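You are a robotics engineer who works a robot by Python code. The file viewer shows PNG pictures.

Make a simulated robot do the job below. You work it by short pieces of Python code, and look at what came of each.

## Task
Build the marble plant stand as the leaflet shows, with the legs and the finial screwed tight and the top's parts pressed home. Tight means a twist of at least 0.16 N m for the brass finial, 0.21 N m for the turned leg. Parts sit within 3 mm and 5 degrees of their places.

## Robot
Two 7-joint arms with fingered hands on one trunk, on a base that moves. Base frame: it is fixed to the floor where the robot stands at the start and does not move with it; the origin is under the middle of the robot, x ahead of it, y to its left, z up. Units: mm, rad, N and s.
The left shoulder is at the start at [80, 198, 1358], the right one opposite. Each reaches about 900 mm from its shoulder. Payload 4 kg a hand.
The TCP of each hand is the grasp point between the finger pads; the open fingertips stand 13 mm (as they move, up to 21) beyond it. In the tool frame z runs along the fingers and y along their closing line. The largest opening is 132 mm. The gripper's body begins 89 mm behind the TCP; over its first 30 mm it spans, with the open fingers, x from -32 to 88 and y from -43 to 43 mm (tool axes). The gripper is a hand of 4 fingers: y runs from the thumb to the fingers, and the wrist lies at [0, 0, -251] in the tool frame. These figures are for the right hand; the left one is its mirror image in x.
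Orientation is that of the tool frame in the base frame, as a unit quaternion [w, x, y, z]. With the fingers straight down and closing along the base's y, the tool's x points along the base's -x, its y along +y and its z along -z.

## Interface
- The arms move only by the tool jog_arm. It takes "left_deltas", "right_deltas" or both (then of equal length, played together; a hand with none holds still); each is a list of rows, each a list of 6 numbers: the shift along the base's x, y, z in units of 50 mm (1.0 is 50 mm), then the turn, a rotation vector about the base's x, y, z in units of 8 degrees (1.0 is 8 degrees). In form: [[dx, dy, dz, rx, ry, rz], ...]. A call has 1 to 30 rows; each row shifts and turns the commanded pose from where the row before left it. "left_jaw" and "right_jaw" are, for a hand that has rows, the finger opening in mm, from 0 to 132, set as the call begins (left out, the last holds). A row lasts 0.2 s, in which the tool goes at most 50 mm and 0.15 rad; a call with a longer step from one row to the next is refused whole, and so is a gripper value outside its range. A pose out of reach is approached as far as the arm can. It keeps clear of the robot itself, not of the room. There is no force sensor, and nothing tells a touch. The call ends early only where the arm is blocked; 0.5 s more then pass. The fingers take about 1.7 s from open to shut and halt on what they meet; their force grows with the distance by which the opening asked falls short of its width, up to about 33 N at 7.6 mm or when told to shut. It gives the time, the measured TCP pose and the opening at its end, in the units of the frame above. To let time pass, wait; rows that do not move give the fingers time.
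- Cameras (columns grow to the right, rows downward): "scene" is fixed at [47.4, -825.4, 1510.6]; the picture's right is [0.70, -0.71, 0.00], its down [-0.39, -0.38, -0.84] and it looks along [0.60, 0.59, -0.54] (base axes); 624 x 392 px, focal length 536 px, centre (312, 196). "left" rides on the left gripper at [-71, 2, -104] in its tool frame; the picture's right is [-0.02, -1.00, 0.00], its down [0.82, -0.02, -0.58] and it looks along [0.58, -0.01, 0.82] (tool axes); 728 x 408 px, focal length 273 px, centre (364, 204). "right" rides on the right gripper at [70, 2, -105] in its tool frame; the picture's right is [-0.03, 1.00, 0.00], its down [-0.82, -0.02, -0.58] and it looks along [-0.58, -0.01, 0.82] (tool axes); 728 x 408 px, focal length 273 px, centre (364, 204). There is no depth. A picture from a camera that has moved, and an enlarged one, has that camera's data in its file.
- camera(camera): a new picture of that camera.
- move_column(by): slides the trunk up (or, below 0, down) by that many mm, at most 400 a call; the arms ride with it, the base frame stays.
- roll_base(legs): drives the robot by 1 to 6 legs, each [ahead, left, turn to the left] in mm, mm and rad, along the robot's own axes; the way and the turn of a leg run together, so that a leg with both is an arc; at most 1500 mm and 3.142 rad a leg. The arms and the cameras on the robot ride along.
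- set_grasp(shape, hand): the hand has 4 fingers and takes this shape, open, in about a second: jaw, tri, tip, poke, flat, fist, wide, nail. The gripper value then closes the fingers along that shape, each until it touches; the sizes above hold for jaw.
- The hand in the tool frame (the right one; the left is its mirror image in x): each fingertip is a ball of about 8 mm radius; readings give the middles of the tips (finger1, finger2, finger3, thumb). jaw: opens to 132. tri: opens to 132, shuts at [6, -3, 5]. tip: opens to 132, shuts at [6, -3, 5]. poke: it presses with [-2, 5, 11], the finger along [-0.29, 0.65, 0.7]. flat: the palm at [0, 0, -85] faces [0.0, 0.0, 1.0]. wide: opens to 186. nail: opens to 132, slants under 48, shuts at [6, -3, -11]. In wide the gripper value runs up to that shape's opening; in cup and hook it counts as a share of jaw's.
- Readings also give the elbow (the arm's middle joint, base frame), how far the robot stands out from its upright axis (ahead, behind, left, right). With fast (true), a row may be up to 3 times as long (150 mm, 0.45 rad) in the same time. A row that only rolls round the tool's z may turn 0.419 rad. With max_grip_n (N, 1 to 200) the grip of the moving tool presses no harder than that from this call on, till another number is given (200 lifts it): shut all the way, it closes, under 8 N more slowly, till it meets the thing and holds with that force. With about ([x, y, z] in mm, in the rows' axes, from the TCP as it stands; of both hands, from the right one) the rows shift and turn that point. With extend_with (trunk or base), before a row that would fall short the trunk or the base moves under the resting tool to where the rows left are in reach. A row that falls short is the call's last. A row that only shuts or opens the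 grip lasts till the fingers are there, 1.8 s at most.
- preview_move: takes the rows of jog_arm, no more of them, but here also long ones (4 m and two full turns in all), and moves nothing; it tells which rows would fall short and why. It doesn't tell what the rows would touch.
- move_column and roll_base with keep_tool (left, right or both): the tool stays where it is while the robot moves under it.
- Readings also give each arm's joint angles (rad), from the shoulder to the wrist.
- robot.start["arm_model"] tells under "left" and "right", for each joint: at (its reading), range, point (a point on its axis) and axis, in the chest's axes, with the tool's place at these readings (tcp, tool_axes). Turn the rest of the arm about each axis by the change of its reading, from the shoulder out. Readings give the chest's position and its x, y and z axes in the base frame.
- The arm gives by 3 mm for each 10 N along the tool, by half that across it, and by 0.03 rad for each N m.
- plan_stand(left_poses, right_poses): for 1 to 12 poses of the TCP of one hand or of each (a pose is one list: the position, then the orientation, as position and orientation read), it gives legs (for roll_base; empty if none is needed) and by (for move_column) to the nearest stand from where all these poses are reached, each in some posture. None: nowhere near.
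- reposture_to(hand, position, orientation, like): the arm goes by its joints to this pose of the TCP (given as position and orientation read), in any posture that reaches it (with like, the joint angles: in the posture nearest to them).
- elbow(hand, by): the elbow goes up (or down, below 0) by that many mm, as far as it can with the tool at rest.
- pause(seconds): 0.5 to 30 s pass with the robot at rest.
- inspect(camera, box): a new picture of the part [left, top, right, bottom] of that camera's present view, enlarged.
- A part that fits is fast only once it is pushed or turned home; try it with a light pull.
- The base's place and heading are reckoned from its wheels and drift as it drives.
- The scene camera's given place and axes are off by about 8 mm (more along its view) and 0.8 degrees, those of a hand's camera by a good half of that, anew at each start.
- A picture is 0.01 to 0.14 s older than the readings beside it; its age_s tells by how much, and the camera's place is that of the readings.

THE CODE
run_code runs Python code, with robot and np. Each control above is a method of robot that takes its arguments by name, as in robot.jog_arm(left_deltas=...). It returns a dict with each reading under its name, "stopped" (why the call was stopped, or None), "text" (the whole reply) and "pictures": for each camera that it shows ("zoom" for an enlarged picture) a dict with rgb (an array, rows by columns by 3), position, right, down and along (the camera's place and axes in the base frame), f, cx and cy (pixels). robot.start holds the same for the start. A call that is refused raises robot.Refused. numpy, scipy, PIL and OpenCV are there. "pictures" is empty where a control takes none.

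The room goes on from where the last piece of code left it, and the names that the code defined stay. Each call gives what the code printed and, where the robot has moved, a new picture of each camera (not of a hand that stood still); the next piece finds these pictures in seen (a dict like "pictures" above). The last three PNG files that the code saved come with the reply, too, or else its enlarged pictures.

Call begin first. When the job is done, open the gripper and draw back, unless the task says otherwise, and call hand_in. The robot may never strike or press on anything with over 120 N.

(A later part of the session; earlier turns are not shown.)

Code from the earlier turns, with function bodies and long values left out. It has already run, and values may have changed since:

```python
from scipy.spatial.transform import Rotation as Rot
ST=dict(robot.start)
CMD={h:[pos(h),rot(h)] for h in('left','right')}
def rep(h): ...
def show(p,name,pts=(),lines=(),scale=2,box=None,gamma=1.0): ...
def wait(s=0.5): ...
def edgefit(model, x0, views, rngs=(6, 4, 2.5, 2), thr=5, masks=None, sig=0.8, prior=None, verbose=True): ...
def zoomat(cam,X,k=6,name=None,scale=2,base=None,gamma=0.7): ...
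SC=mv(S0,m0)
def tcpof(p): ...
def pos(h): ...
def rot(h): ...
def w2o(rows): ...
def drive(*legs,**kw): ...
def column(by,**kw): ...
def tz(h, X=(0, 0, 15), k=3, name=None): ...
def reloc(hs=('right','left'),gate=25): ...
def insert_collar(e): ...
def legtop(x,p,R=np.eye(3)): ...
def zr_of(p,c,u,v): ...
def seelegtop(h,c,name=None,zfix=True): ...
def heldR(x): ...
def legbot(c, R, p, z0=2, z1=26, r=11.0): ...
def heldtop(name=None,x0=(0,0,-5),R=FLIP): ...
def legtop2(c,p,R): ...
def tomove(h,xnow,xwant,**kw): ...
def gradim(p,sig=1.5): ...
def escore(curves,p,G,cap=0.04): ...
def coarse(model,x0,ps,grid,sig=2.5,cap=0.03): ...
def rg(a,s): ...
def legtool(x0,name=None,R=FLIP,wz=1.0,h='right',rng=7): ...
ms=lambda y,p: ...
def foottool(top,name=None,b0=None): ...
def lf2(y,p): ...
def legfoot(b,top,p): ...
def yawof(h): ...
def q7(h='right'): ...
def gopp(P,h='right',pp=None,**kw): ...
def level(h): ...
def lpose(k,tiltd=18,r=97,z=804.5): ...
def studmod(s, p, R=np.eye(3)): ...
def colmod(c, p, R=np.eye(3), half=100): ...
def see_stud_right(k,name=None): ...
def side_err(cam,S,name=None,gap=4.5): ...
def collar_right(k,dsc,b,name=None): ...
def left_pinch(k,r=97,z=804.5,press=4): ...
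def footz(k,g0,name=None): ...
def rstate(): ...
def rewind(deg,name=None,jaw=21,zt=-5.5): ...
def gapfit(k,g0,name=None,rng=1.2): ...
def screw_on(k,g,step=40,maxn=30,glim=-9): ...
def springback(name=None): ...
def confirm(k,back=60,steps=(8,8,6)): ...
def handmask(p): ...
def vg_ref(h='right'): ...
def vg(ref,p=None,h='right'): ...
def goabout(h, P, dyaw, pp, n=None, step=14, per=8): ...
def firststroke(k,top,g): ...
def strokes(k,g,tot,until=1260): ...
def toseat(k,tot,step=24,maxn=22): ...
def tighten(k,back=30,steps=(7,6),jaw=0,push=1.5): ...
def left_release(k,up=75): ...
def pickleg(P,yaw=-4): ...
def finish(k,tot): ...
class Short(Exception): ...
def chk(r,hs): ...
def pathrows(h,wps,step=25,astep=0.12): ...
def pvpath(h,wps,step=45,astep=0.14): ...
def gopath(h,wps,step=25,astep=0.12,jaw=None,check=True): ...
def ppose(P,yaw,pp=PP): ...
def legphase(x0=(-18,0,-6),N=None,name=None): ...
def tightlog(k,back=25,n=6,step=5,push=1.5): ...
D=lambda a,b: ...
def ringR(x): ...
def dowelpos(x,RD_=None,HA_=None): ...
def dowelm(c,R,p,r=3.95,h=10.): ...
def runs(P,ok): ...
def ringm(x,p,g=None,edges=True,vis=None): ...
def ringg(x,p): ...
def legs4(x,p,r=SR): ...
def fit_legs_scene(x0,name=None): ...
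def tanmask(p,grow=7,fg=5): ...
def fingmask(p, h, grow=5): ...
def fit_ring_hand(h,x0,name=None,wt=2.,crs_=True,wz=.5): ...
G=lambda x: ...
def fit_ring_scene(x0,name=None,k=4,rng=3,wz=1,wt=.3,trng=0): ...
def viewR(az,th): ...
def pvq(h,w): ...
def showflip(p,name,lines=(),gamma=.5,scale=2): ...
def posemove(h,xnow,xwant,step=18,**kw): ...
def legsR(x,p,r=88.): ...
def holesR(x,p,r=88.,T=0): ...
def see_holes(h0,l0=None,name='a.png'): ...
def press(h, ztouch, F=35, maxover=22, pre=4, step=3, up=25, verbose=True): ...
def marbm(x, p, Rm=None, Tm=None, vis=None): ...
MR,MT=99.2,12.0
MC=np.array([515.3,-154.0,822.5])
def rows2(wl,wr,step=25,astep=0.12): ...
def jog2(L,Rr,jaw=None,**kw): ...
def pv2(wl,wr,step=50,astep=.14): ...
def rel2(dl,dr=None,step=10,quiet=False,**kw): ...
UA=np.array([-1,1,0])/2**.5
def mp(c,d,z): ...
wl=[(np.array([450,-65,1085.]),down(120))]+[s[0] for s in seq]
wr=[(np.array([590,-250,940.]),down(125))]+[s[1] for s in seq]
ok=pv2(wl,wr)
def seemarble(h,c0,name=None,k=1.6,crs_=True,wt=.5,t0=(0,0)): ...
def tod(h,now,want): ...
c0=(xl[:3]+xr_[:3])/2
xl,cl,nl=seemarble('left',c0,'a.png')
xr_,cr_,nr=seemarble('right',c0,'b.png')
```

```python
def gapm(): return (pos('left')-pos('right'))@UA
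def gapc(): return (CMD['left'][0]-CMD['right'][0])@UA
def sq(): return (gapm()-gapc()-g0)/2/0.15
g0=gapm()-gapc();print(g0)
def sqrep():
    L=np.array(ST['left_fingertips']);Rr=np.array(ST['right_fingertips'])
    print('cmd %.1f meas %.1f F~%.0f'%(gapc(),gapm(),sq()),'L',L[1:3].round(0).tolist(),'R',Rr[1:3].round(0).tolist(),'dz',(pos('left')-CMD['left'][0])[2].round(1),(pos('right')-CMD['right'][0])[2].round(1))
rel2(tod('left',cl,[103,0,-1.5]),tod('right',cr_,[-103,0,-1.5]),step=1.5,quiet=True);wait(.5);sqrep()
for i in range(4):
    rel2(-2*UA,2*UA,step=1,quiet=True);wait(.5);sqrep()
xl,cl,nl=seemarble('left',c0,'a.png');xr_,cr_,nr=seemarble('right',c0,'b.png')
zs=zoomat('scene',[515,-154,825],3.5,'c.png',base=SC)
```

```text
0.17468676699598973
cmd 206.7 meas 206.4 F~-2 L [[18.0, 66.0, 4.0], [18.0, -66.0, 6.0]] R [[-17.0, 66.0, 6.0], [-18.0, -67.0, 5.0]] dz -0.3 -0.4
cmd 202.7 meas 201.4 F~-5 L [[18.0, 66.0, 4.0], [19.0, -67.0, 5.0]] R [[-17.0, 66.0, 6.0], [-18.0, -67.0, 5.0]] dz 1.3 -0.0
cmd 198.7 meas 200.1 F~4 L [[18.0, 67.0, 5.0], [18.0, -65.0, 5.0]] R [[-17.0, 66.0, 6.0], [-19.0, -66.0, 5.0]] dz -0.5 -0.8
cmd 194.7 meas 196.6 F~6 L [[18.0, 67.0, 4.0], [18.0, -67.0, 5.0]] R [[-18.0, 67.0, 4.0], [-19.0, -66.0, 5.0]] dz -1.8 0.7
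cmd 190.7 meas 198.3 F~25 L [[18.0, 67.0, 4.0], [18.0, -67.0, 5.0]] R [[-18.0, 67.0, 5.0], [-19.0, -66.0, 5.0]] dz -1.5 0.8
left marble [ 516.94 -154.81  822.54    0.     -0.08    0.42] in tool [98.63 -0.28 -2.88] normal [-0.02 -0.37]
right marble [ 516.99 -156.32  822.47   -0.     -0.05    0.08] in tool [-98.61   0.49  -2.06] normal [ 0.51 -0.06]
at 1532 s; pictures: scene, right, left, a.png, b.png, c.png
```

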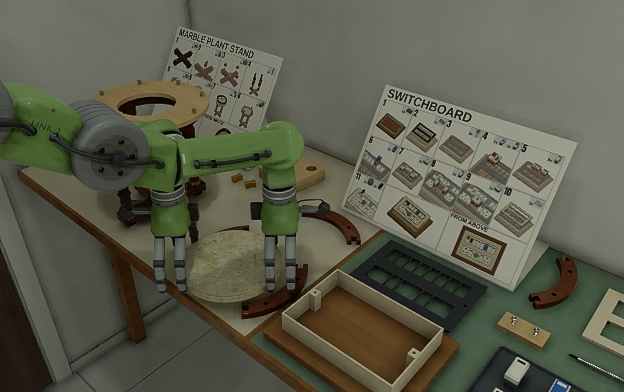

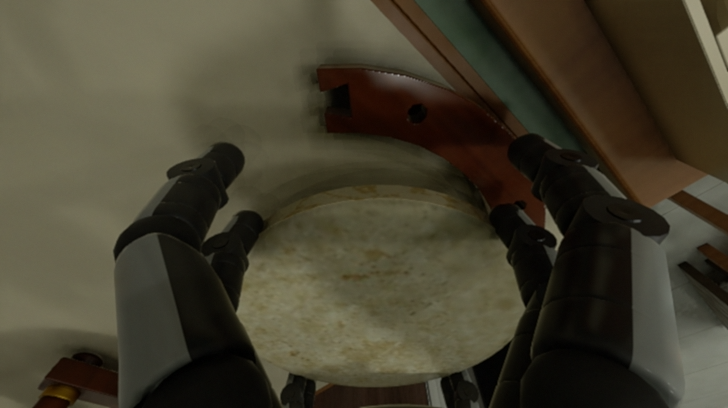

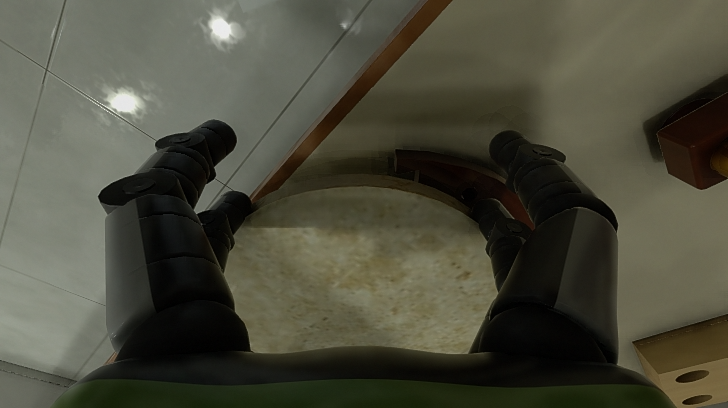

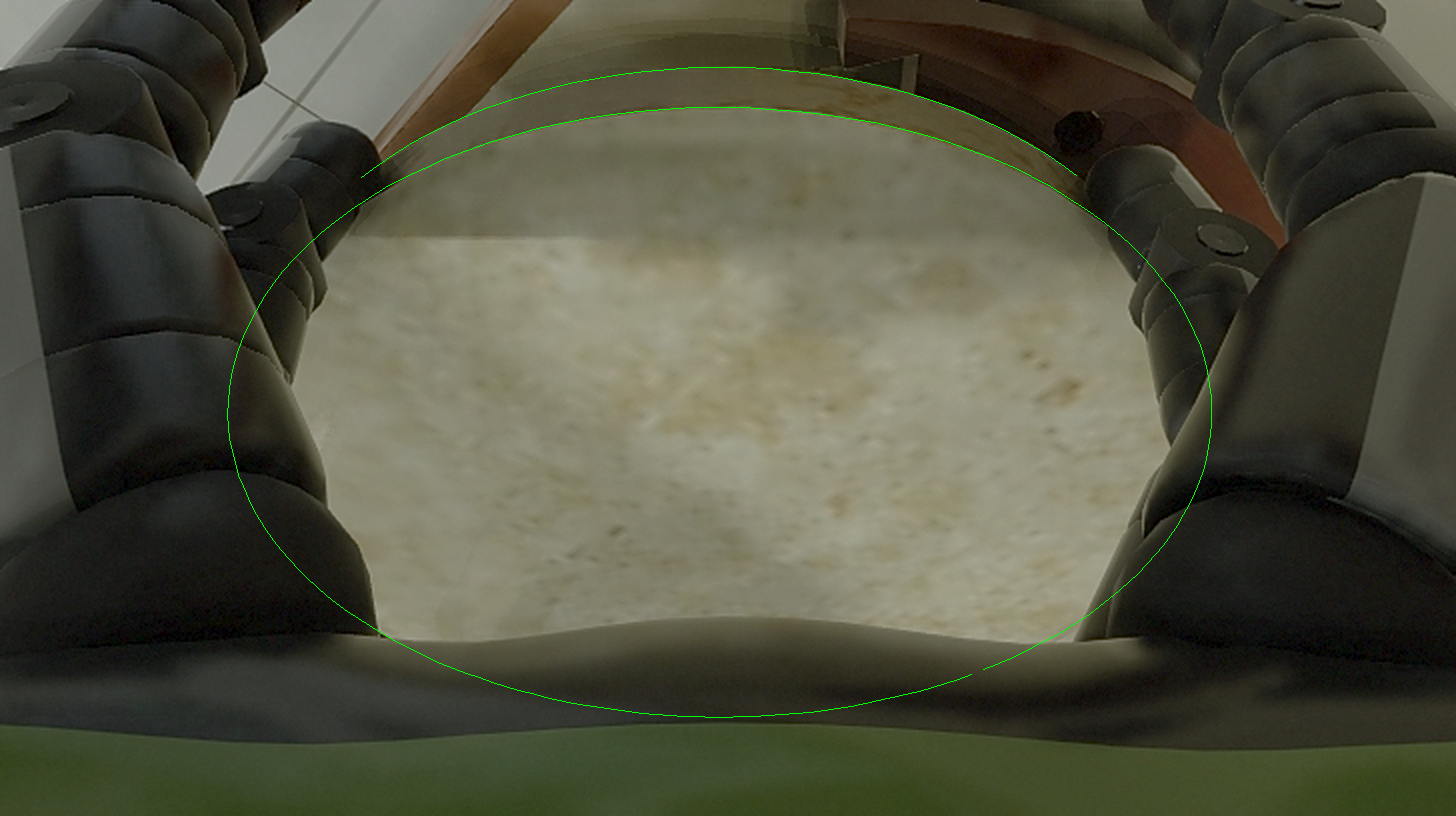

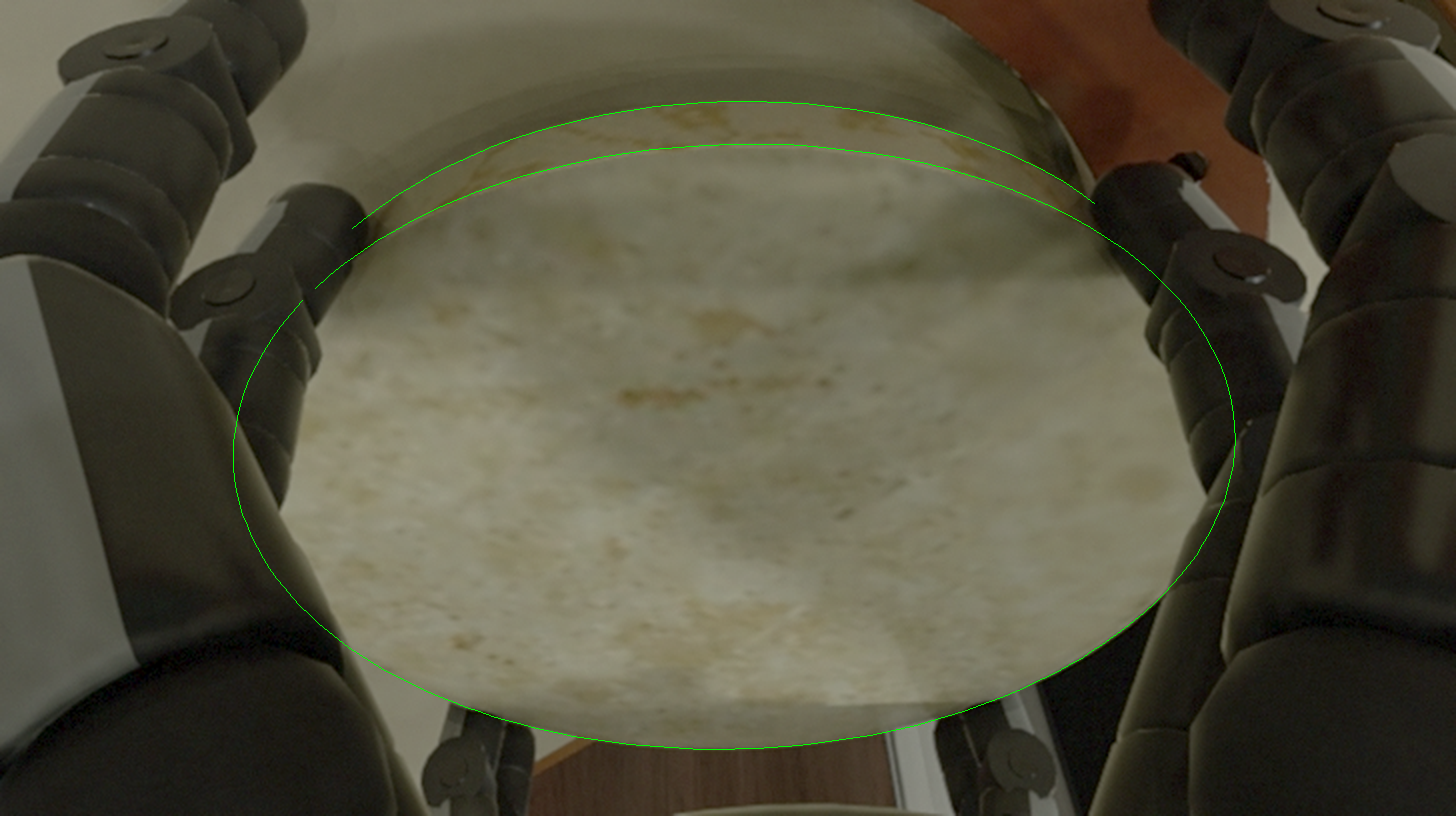

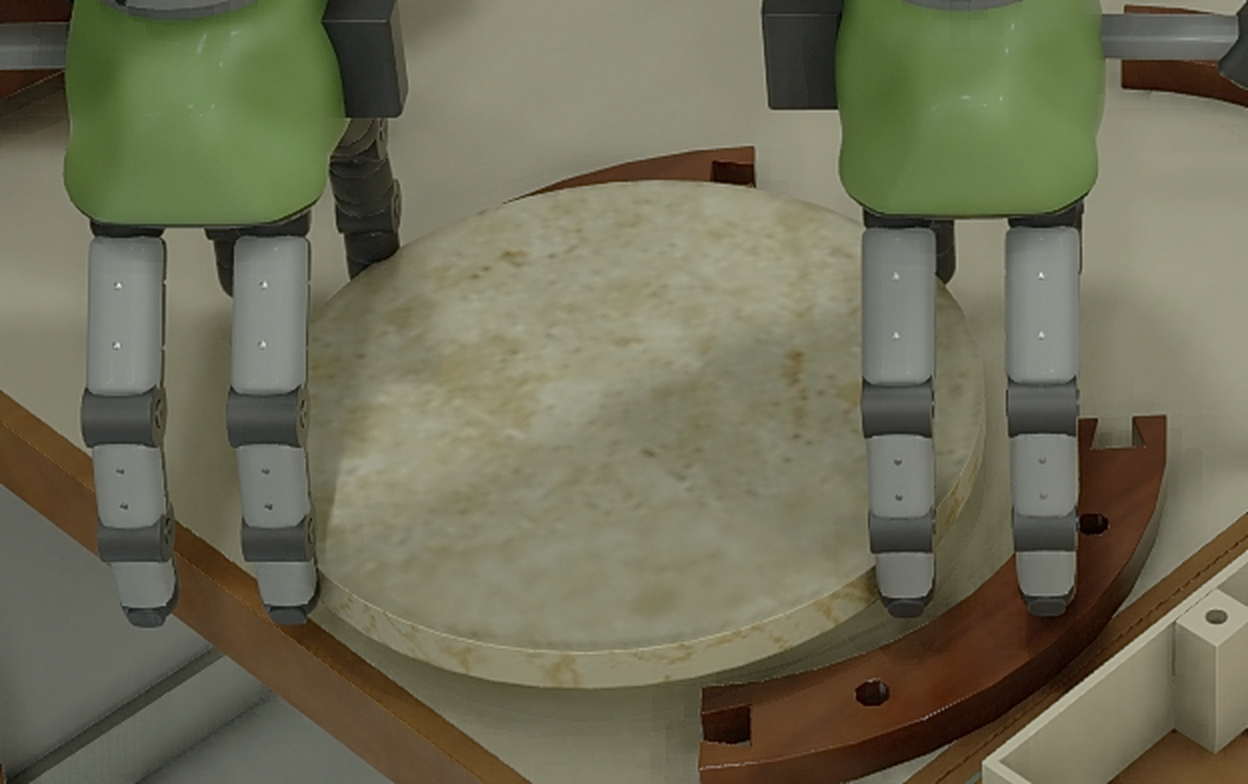

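```python
rel2(-1.75*UA,1.75*UA,step=1,quiet=True);wait(.5);sqrep()
xl,cl,nl=seemarble('left',c0,crs_=False);xr_,cr_,nr=seemarble('right',c0,crs_=False)
rel2(np.array([0,0,8.]),step=1.5,quiet=True);wait(.5);sqrep()
c1=c0+[0,0,6]
xl,cl,nl=seemarble('left',c1);xr_,cr_,nr=seemarble('right',c1)
wait(5);sqrep()
xl,cl,nl=seemarble('left',c1,'a.png');xr_,cr_,nr=seemarble('right',c1,'b.png')
zs=zoomat('scene',[515,-154,825],3.5,'c.png',base=SC)
```

```text
cmd 187.2 meas 199.3 F~40 L [[19.0, 68.0, 5.0], [18.0, -67.0, 5.0]] R [[-18.0, 66.0, 5.0], [-19.0, -66.0, 7.0]] dz -1.7 1.3
left marble [ 517.22 -154.56  822.58    0.      0.15    0.17] in tool [98.31 -0.01 -3.02] normal [-0.03 -0.03]
right marble [ 518.15 -155.25  823.58    0.     -0.06    0.03] in tool [-98.38   0.32  -1.67] normal [ 0.6  -0.34]
cmd 187.2 meas 197.3 F~33 L [[18.0, 66.0, 6.0], [18.0, -66.0, 5.0]] R [[-18.0, 66.0, 5.0], [-18.0, -66.0, 4.0]] dz -5.4 -1.2
left marble [ 517.44 -154.5   822.37    0.     -0.45   -0.45] in tool [99.25 -0.19 -2.01] normal [-1.47  0.14]
right marble [ 524.42 -159.08  825.92    0.     -1.4     0.15] in tool [-90.89  -1.65  -0.94] normal [-0.29 -1.02]
cmd 187.2 meas 197.1 F~33 L [[18.0, 66.0, 6.0], [18.0, -66.0, 5.0]] R [[-17.0, 66.0, 6.0], [-18.0, -66.0, 4.0]] dz -6.7 -1.3
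left marble [ 516.43 -154.89  821.97   -0.     -0.86   -0.57] in tool [98.86  0.22 -3.19] normal [-1.81 -0.41]
right marble [ 517.58 -155.75  825.25   -0.     -0.68   -0.29] in tool [-98.35   0.62  -0.5 ] normal [-0.08 -0.2 ]
at 1540 s; pictures: scene, right, a.png, b.png, c.png
```

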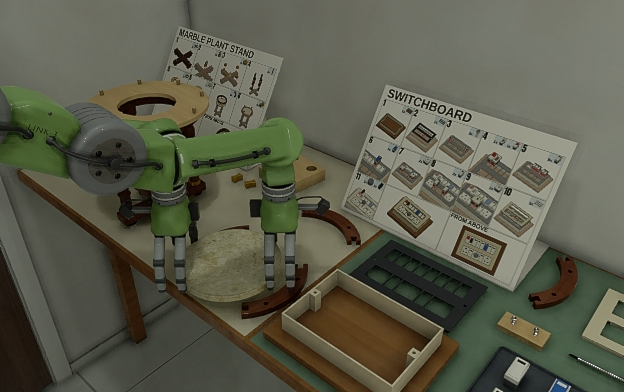

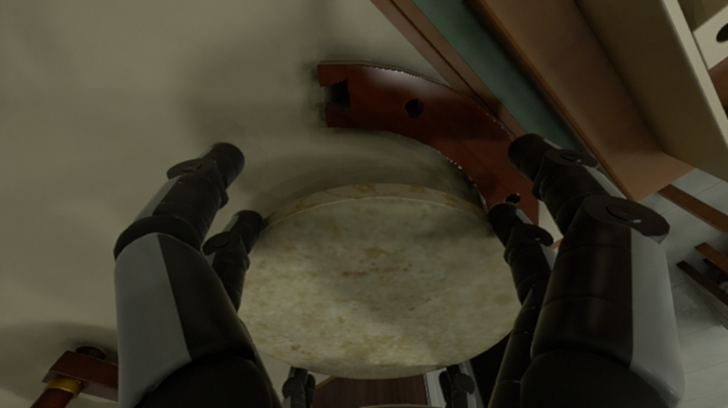

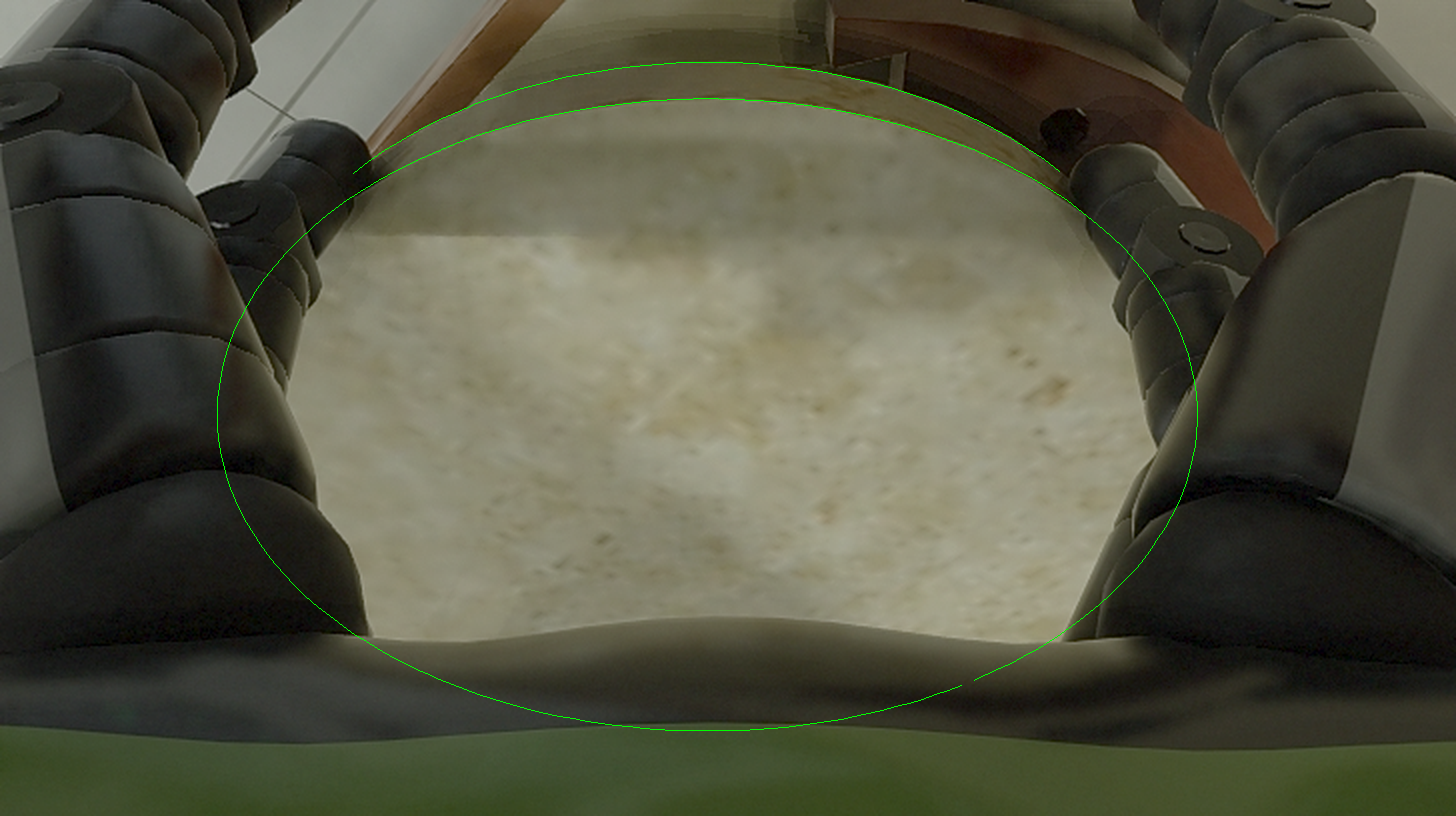

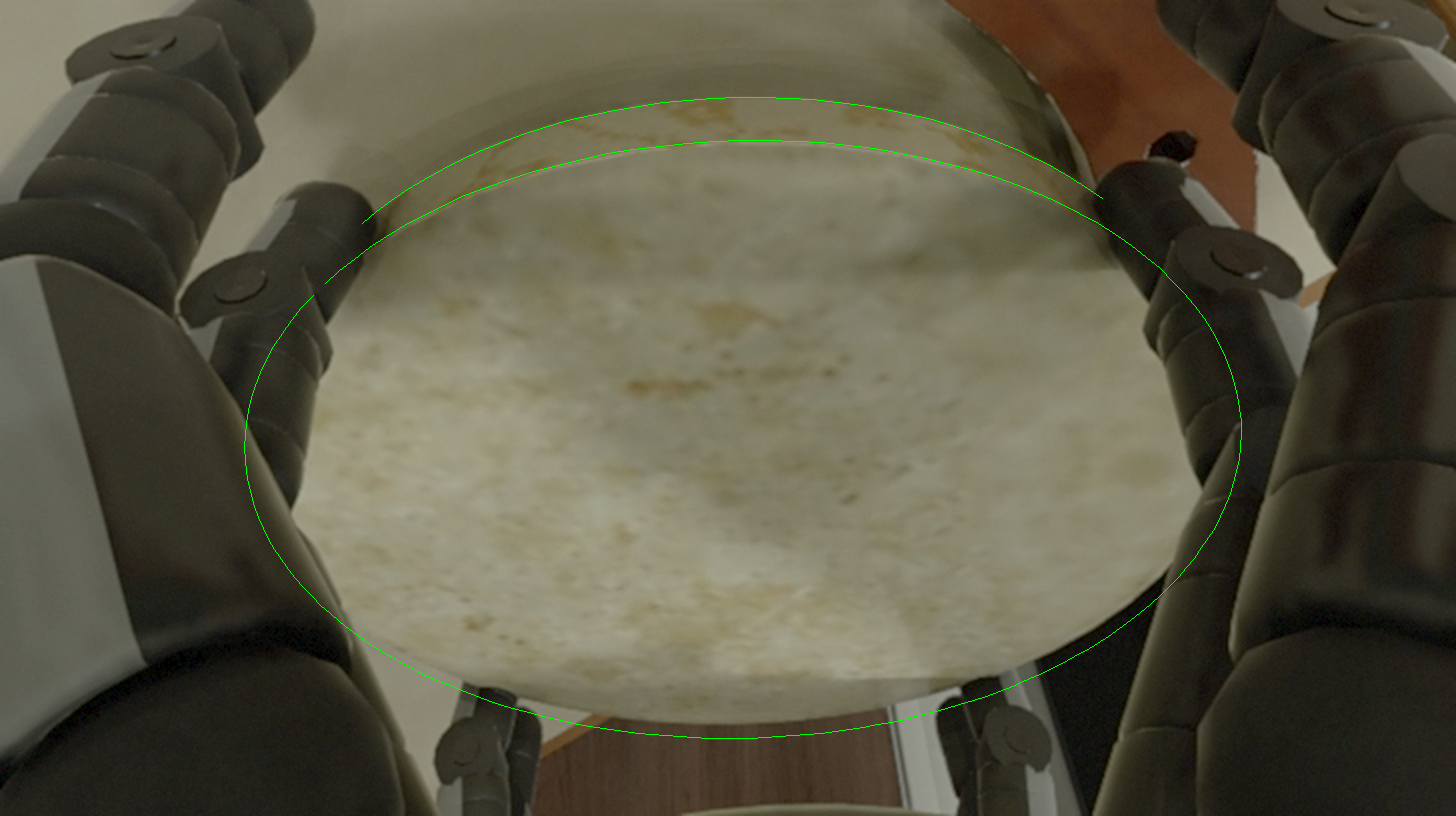

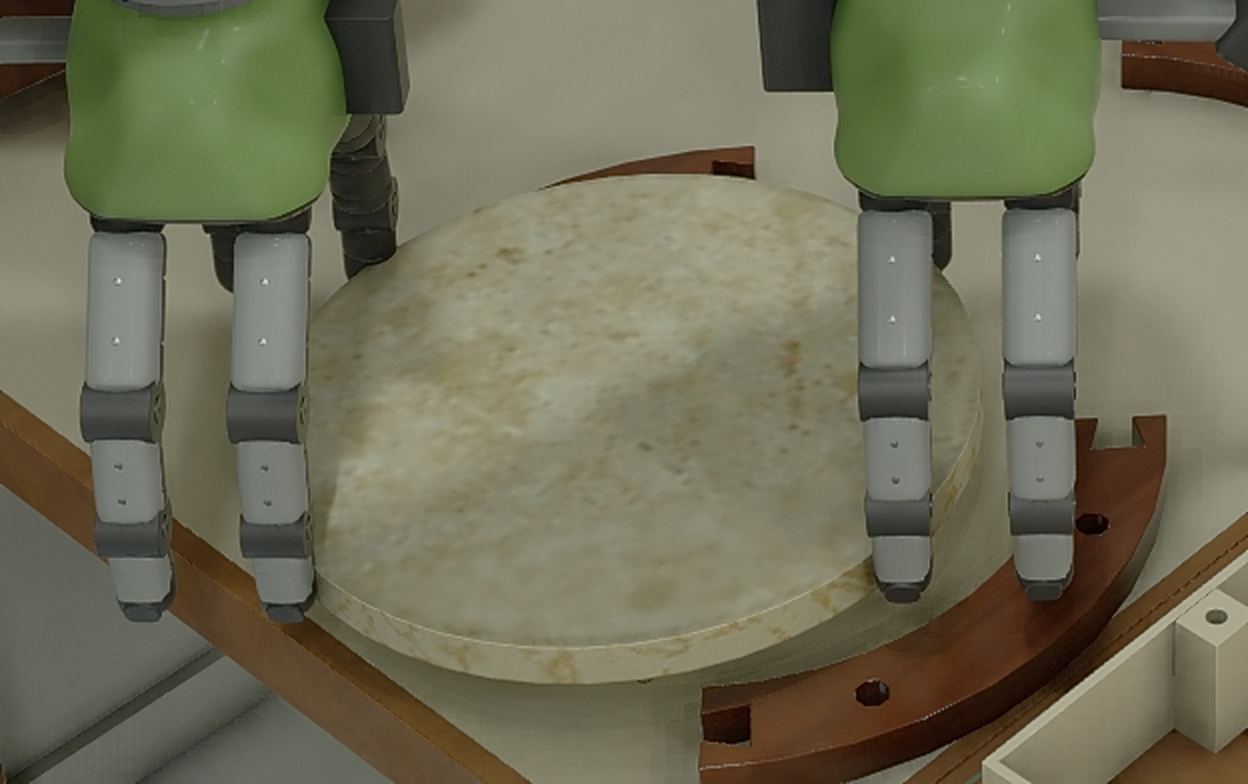

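```python
def mtool(x,p):
    # tool frame; x=[cx,cy,cz_top,rx,ry]
    R=Rot.from_rotvec(np.radians([x[3],x[4],0])).as_matrix();c=np.array(x[:3]);a=np.linspace(0,2*np.pi,160,endpoint=False);U0=np.c_[np.cos(a),np.sin(a),0*a];U=U0@R.T;ax=R@[0,0,1]
    s=-np.sign(p['position'][0]);cv=np.array([s*98.5,0,0]);fo=((p['position']-(cv+99*U0))*U0).sum(1)
    return [c+MR*U]+runs(c+MR*U+MT*ax,fo>30)
MH={'left':np.array([98.6,0,-2.5,0,0]),'right':np.array([-98.4,0.5,-1.5,0,0])}
def held(h,name=None):
    s=1 if h=='left' else -1
    z,t=tz(h,[s*70,0,-2],1.6);mk=fingmask(z,h,3)
    if h=='left':
        a=z['rgb'].astype(int);g=((a[...,1]>a[...,0]*1.15)&(a[...,1]>a[...,2]*1.4));r0=np.where(g.mean(1)>.3)[0]
        if len(r0): mk[max(0,r0.min()-60):]=0
    best=None
    for ry in np.arange(-3,3.1,.5):
        for dz in(-1.5,0,1.5):
            x=MH[h].copy();zc=x[2]+s*84*np.sin(np.radians(x[4]));x[4]=ry;x[2]=zc+dz-s*84*np.sin(np.radians(ry))
            sc=escore(mtool(x,t),t,gradim(t,1.2),0.03) if best is None else escore(mtool(x,t),t,Gm,0.03)
            if best is None: Gm=gradim(t,1.2)
            if best is None or sc>best[0]: best=(sc,x)
    x=edgefit(mtool,best[1],[t],rngs=(4,3,2,2),thr=2,masks=[mk],prior=lambda x:[(x[0]-s*98.5)*1.],verbose=False);MH[h]=x
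    if name: show(t,name,lines=mtool(x,t),gamma=.6)
    tp,tR=tcpof(z);n=tR.apply(Rot.from_rotvec(np.radians([x[3],x[4],0])).apply([0,0,-1]));c=tp+tR.apply(x[:3])
    zc=x[2]+s*84*np.sin(np.radians(x[4]))
    print(h,'tool',x.round(2),'top at tips z=%.2f'%zc,'world',c.round(1),'slope along UA %.2f across %.2f'%(np.degrees(-n@UA),np.degrees(-n@np.array([1,1,0])/2**.5)))
    return c,n
rel2(np.array([0,0,9.]),np.array([0,0,3.]),step=1.5,quiet=True);wait(.5);sqrep()
held('left','a.png');held('right','b.png');print(pos('left'),pos('right'))
zs=zoomat('scene',[515,-154,825],3.5,'c.png',base=SC)
```

```text
cmd 187.2 meas 196.8 F~31 L [[18.0, 66.0, 6.0], [18.0, -66.0, 6.0]] R [[-18.0, 66.0, 4.0], [-18.0, -66.0, 4.0]] dz -5.7 -0.7
left tool [100.68  -0.32   5.01   0.35  -1.39] top at tips z=2.98 world [ 518.2 -155.   823.9] slope along UA 2.40 across 0.44
right tool [-98.52   0.57  -1.59  -0.2   -0.94] top at tips z=-0.22 world [ 514.8 -156.5  830. ] slope along UA 0.38 across -0.11
[446.88 -85.3  831.4 ] [ 586.68 -223.79  830.7 ]
at 1542 s; pictures: scene, right, left, a.png, b.png, c.png
```

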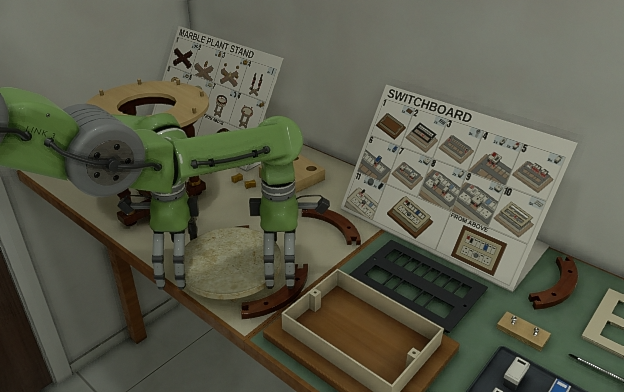

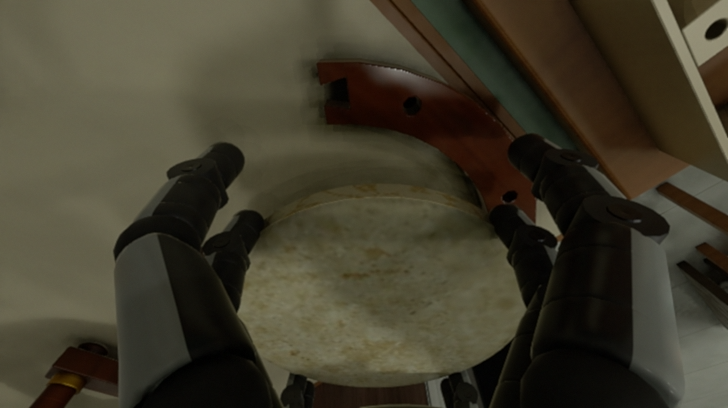

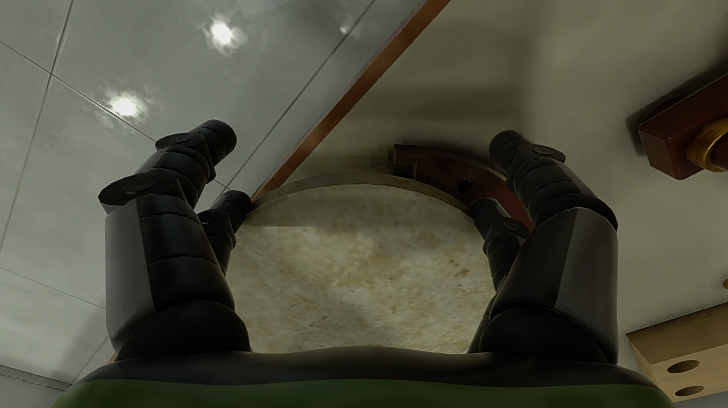

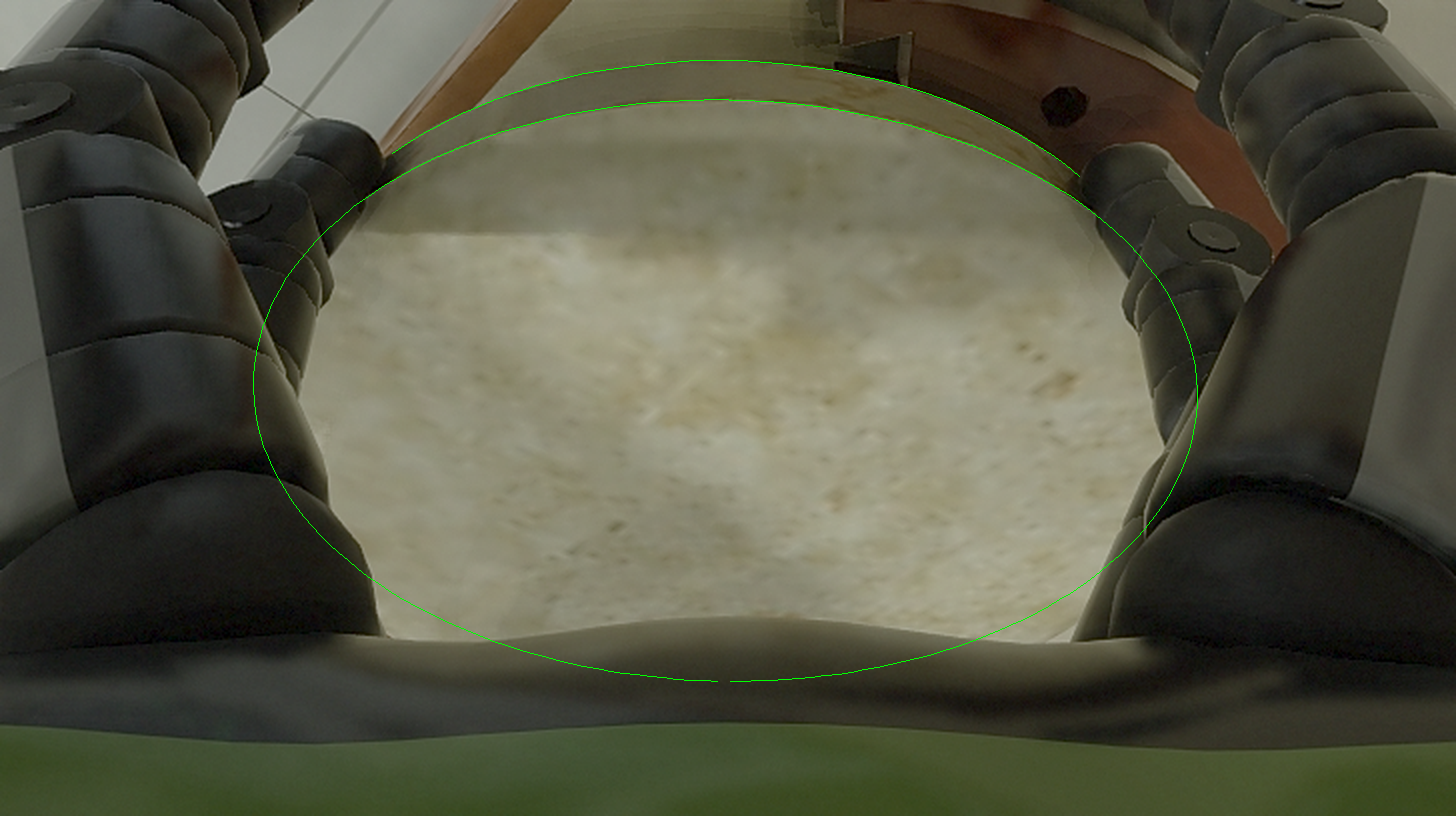

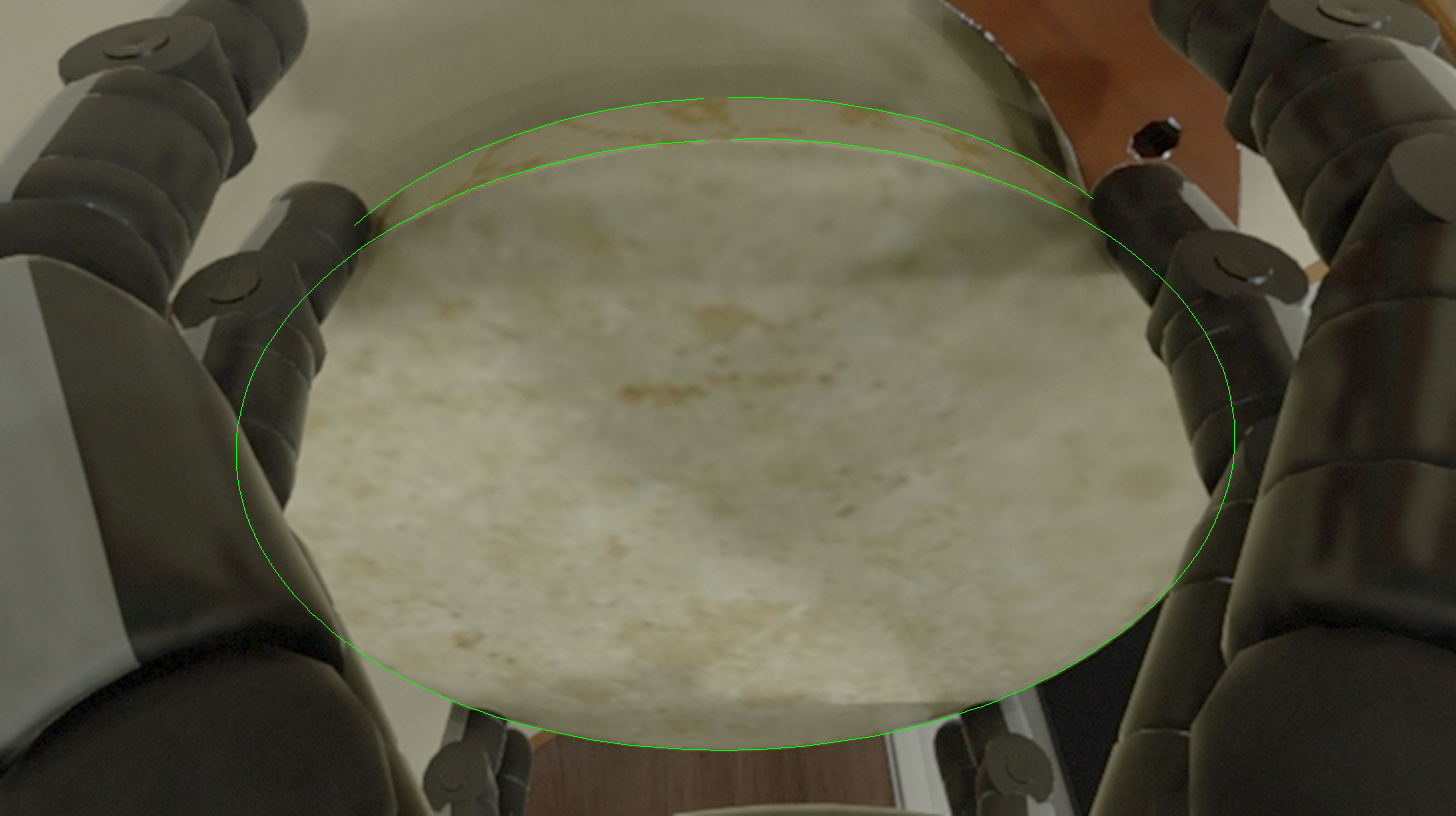

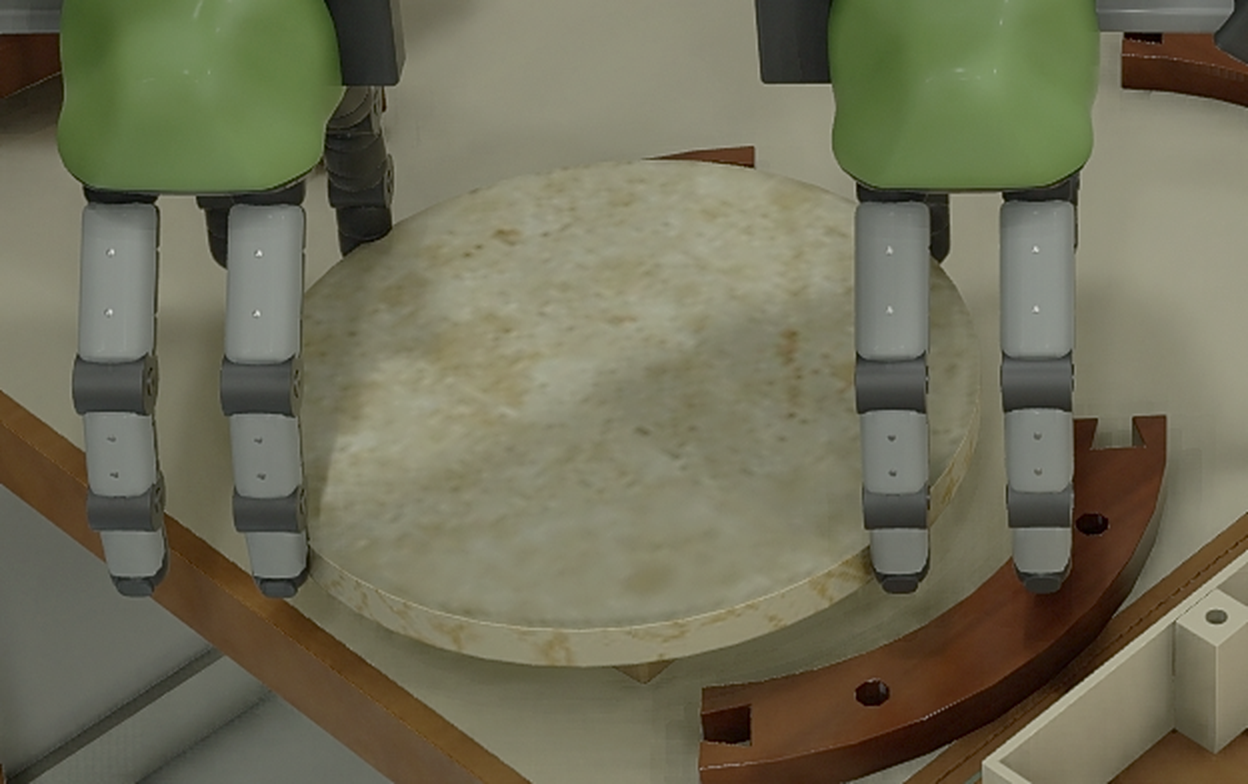

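```python
def slipz(h):
    s=1 if h=='left' else -1
    z,t=tz(h,[0,0,4],4);mk=fingmask(z,h,3)
    def m(x,p):
        c=np.array([s*98.5,x[1],x[0]]);a=np.radians(np.linspace(-22,22,50));U=np.c_[-s*np.cos(a),np.sin(a),0*a];tl=np.c_[0*a,0*a,U[:,1]*MR*np.radians(x[2])]
        return [c+MR*U+tl,c+MR*U+tl+[0,0,MT]]
    x=coarse(m,[0,0,0],[t],{0:rg(4,.5)},sig=1.5);x=edgefit(m,x,[t],rngs=(5,3),thr=1.5,masks=[mk],prior=lambda x:[x[1]*3],verbose=False)
    return x[[0,2]].round(2)
for i in range(3):
    print(slipz('left'),slipz('right'));wait(6)
print(slipz('left'),slipz('right'));sqrep()
```

```text
[-1.11 -0.22] [-0.37  0.36]
[-1.25 -0.23] [-0.   0.3]
[-1.6  -0.31] [0.16 0.22]
[-1.3  -0.13] [0.23 0.26]
cmd 187.2 meas 196.9 F~32 L [[18.0, 66.0, 5.0], [18.0, -66.0, 4.0]] R [[-18.0, 66.0, 4.0], [-18.0, -66.0, 4.0]] dz -5.6 -0.7
at 1560 s; pictures: scene, 2120_zoom.png, 2122_zoom.png, 2123_zoom.png
```

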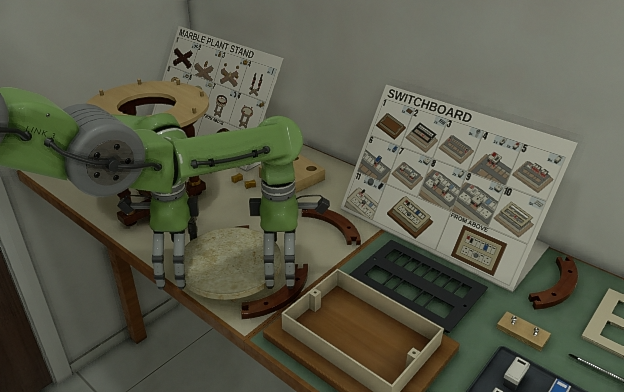

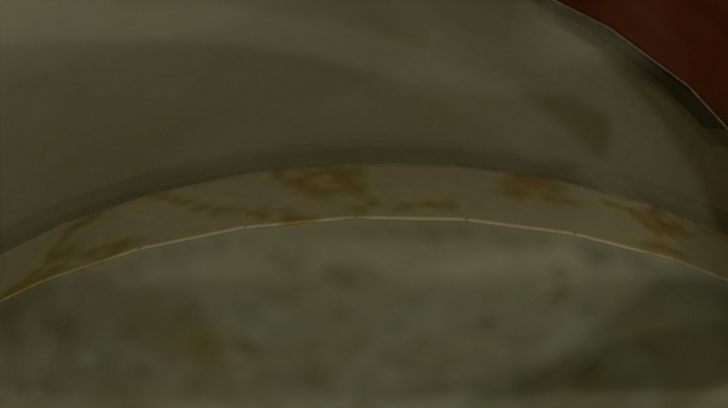

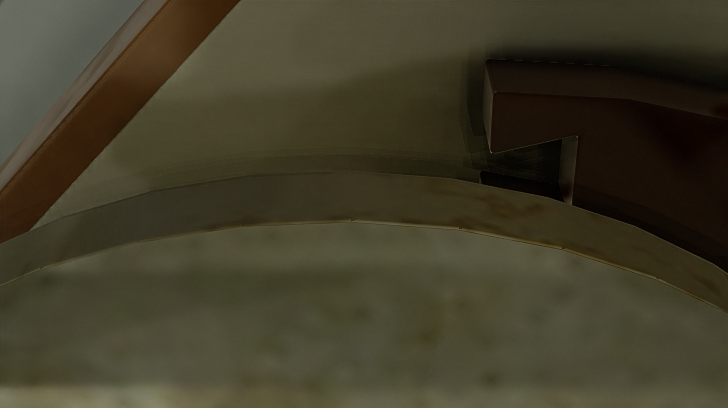

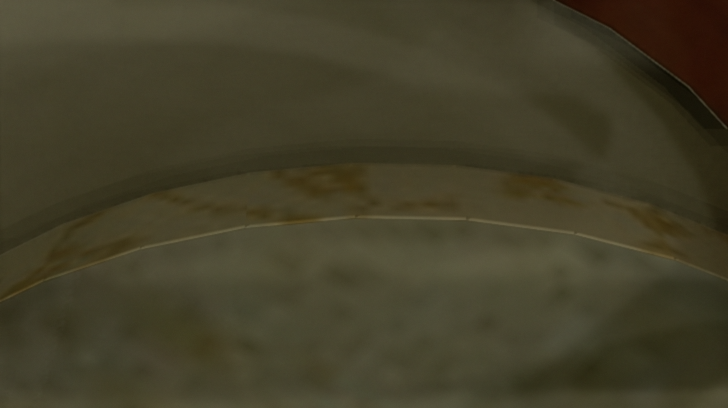

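```python
def trim(F=33):
    dz=pos('left')[2]-pos('right')[2]-0.7;f=sq();a=np.clip((F-f)*0.15*.6,-1,2) if abs(F-f)>5 else 0
    dz=dz if abs(dz)>1.5 else 0
    if a or dz: rel2(-a*UA-[0,0,dz/2],a*UA+[0,0,dz/2],step=1.5,quiet=True)
def ramp(D,vmax=12):
    D=np.array(D,float);n=int(np.ceil(np.linalg.norm(D)/vmax))+2
    w=np.ones(n);w[0]=w[-1]=.33;w[1]=w[-2]=.67;w/=w.sum()
    rows=[list(np.r_[D*u/50,0,0,0]) for u in w];jog2(rows,rows)
for dzz in (40,70,70,71):
    ramp([0,0,dzz]);wait(.5);sqrep();a,b=slipz('left'),slipz('right');print(pos('left'),pos('right'),a,b)
    if max(a[0],b[0])>2.2: print('SLIP');break
    trim()
```

```text
cmd 187.2 meas 198.0 F~35 L [[18.0, 66.0, 6.0], [18.0, -66.0, 4.0]] R [[-18.0, 66.0, 4.0], [-18.0, -66.0, 4.0]] dz -7.0 -0.5
[448.07 -84.59 870.1 ] [ 587.89 -224.79  870.9 ] [-0.73  0.23] [ 0.25 -0.01]
cmd 187.2 meas 198.8 F~38 L [[18.0, 66.0, 5.0], [18.0, -67.0, 5.0]] R [[-18.0, 66.0, 4.0], [-18.0, -66.0, 5.0]] dz -5.4 -0.8
[447.18 -85.7  941.7 ] [ 588.39 -225.58  940.6 ] [-0.6  -0.07] [ 0.73 -0.38]
cmd 187.2 meas 196.5 F~30 L [[18.0, 66.0, 5.0], [18.0, -66.0, 6.0]] R [[-17.0, 66.0, 5.0], [-18.0, -66.0, 5.0]] dz -6.2 -3.9
[ 448.38  -85.99 1010.9 ] [ 587.49 -224.79 1007.5 ] [ 0.14 -0.04] [ 1.44 -0.31]
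cmd 187.2 meas 197.1 F~32 L [[18.0, 66.0, 5.0], [19.0, -66.0, 6.0]] R [[-18.0, 66.0, 4.0], [-19.0, -66.0, 5.0]] dz -5.2 -2.2
[ 448.48  -85.19 1081.5 ] [ 587.29 -225.09 1081.6 ] [0.31 0.35] [1.65 0.18]
at 1571 s; pictures: scene, right, left, 2136_zoom.png, 2140_zoom.png, 2141_zoom.png
```

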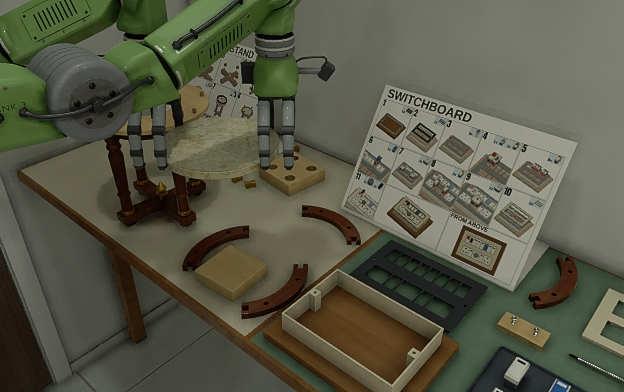

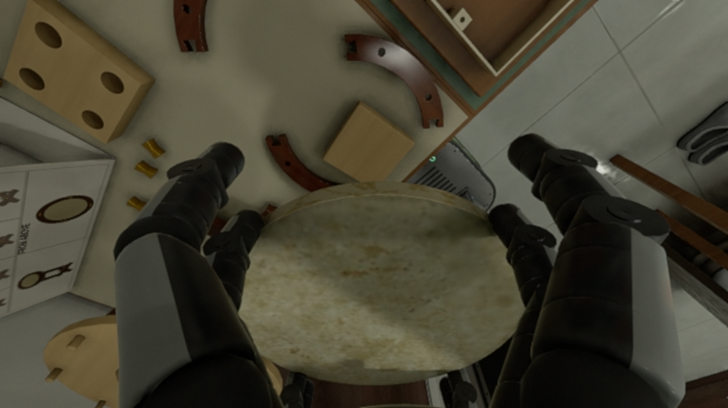

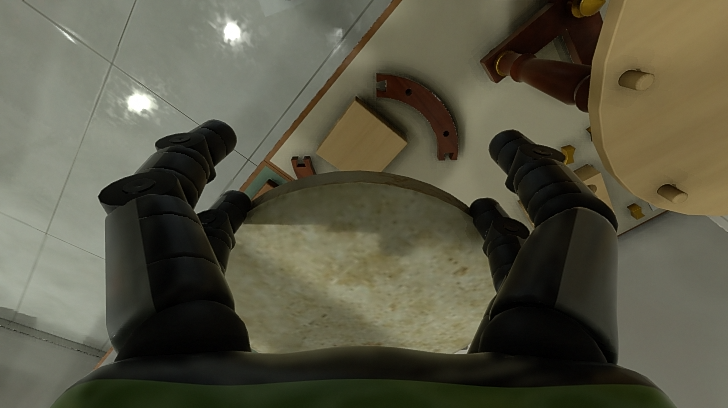

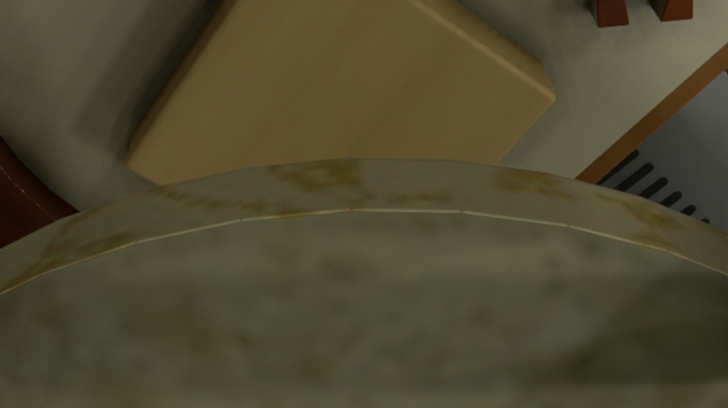

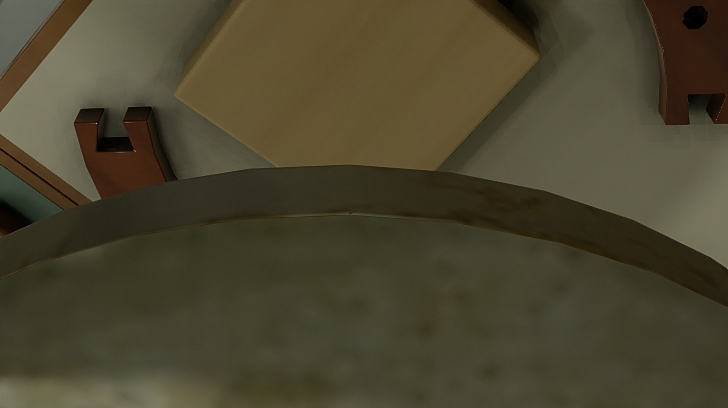

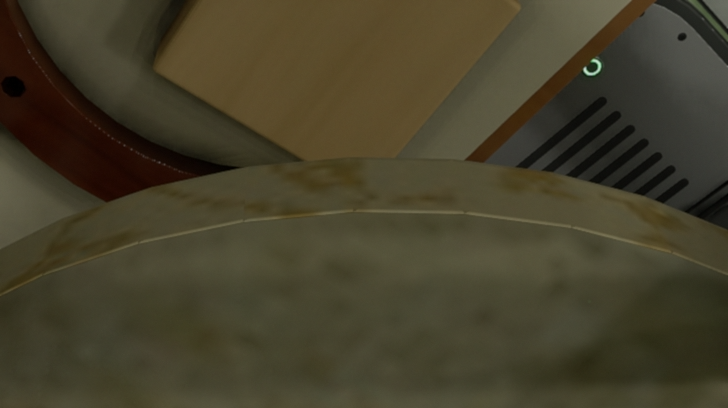

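```python
mid=(pos('left')+pos('right'))/2;D=np.r_[np.array([554,146])-mid[:2],0]
n=24;w=np.ones(n);w[:3]=[.25,.5,.75];w[-3:]=[.75,.5,.25];w/=w.sum()
rows=[list(np.r_[(D*u+[0,0,1. if 2<=i<5 else 0])/50,0,0,0]) for i,u in enumerate(w)]
t=robot.preview_move(left_deltas=w2o(rows),right_deltas=w2o(rows))['text'];print(t[:300])
if 'every row' in t.split('\n')[0]:
    jog2(rows,rows);sqrep();print(pos('left'),pos('right'),slipz('left'),slipz('right'))
    zs=zoomat('scene',[552,146,1060],3.5,'c.png',base=SC)
```

```text
every row is in reach
left fingertips at the last pose, as now bent (base frame): [[431.0, 176.0, 1084.0], [457.0, 151.0, 1085.0], [551.0, 243.0, 1085.0], [525.0, 270.0, 1085.0]]
right fingertips at the last pose, as now bent (base frame): [[589.0, 19.0, 1082.0], [563.0, 45.0, 1082.0], [657.0, 137.0
cmd 187.2 meas 199.4 F~40 L [[18.0, 66.0, 5.0], [19.0, -66.0, 6.0]] R [[-18.0, 66.0, 4.0], [-19.0, -66.0, 5.0]] dz -3.8 -2.6
[ 485.33  217.23 1085.9 ] [ 626.75   76.64 1084.2 ] [ 0.99 -0.25] [2.33 0.61]
at 1576 s; pictures: scene, right, left, c.png
```

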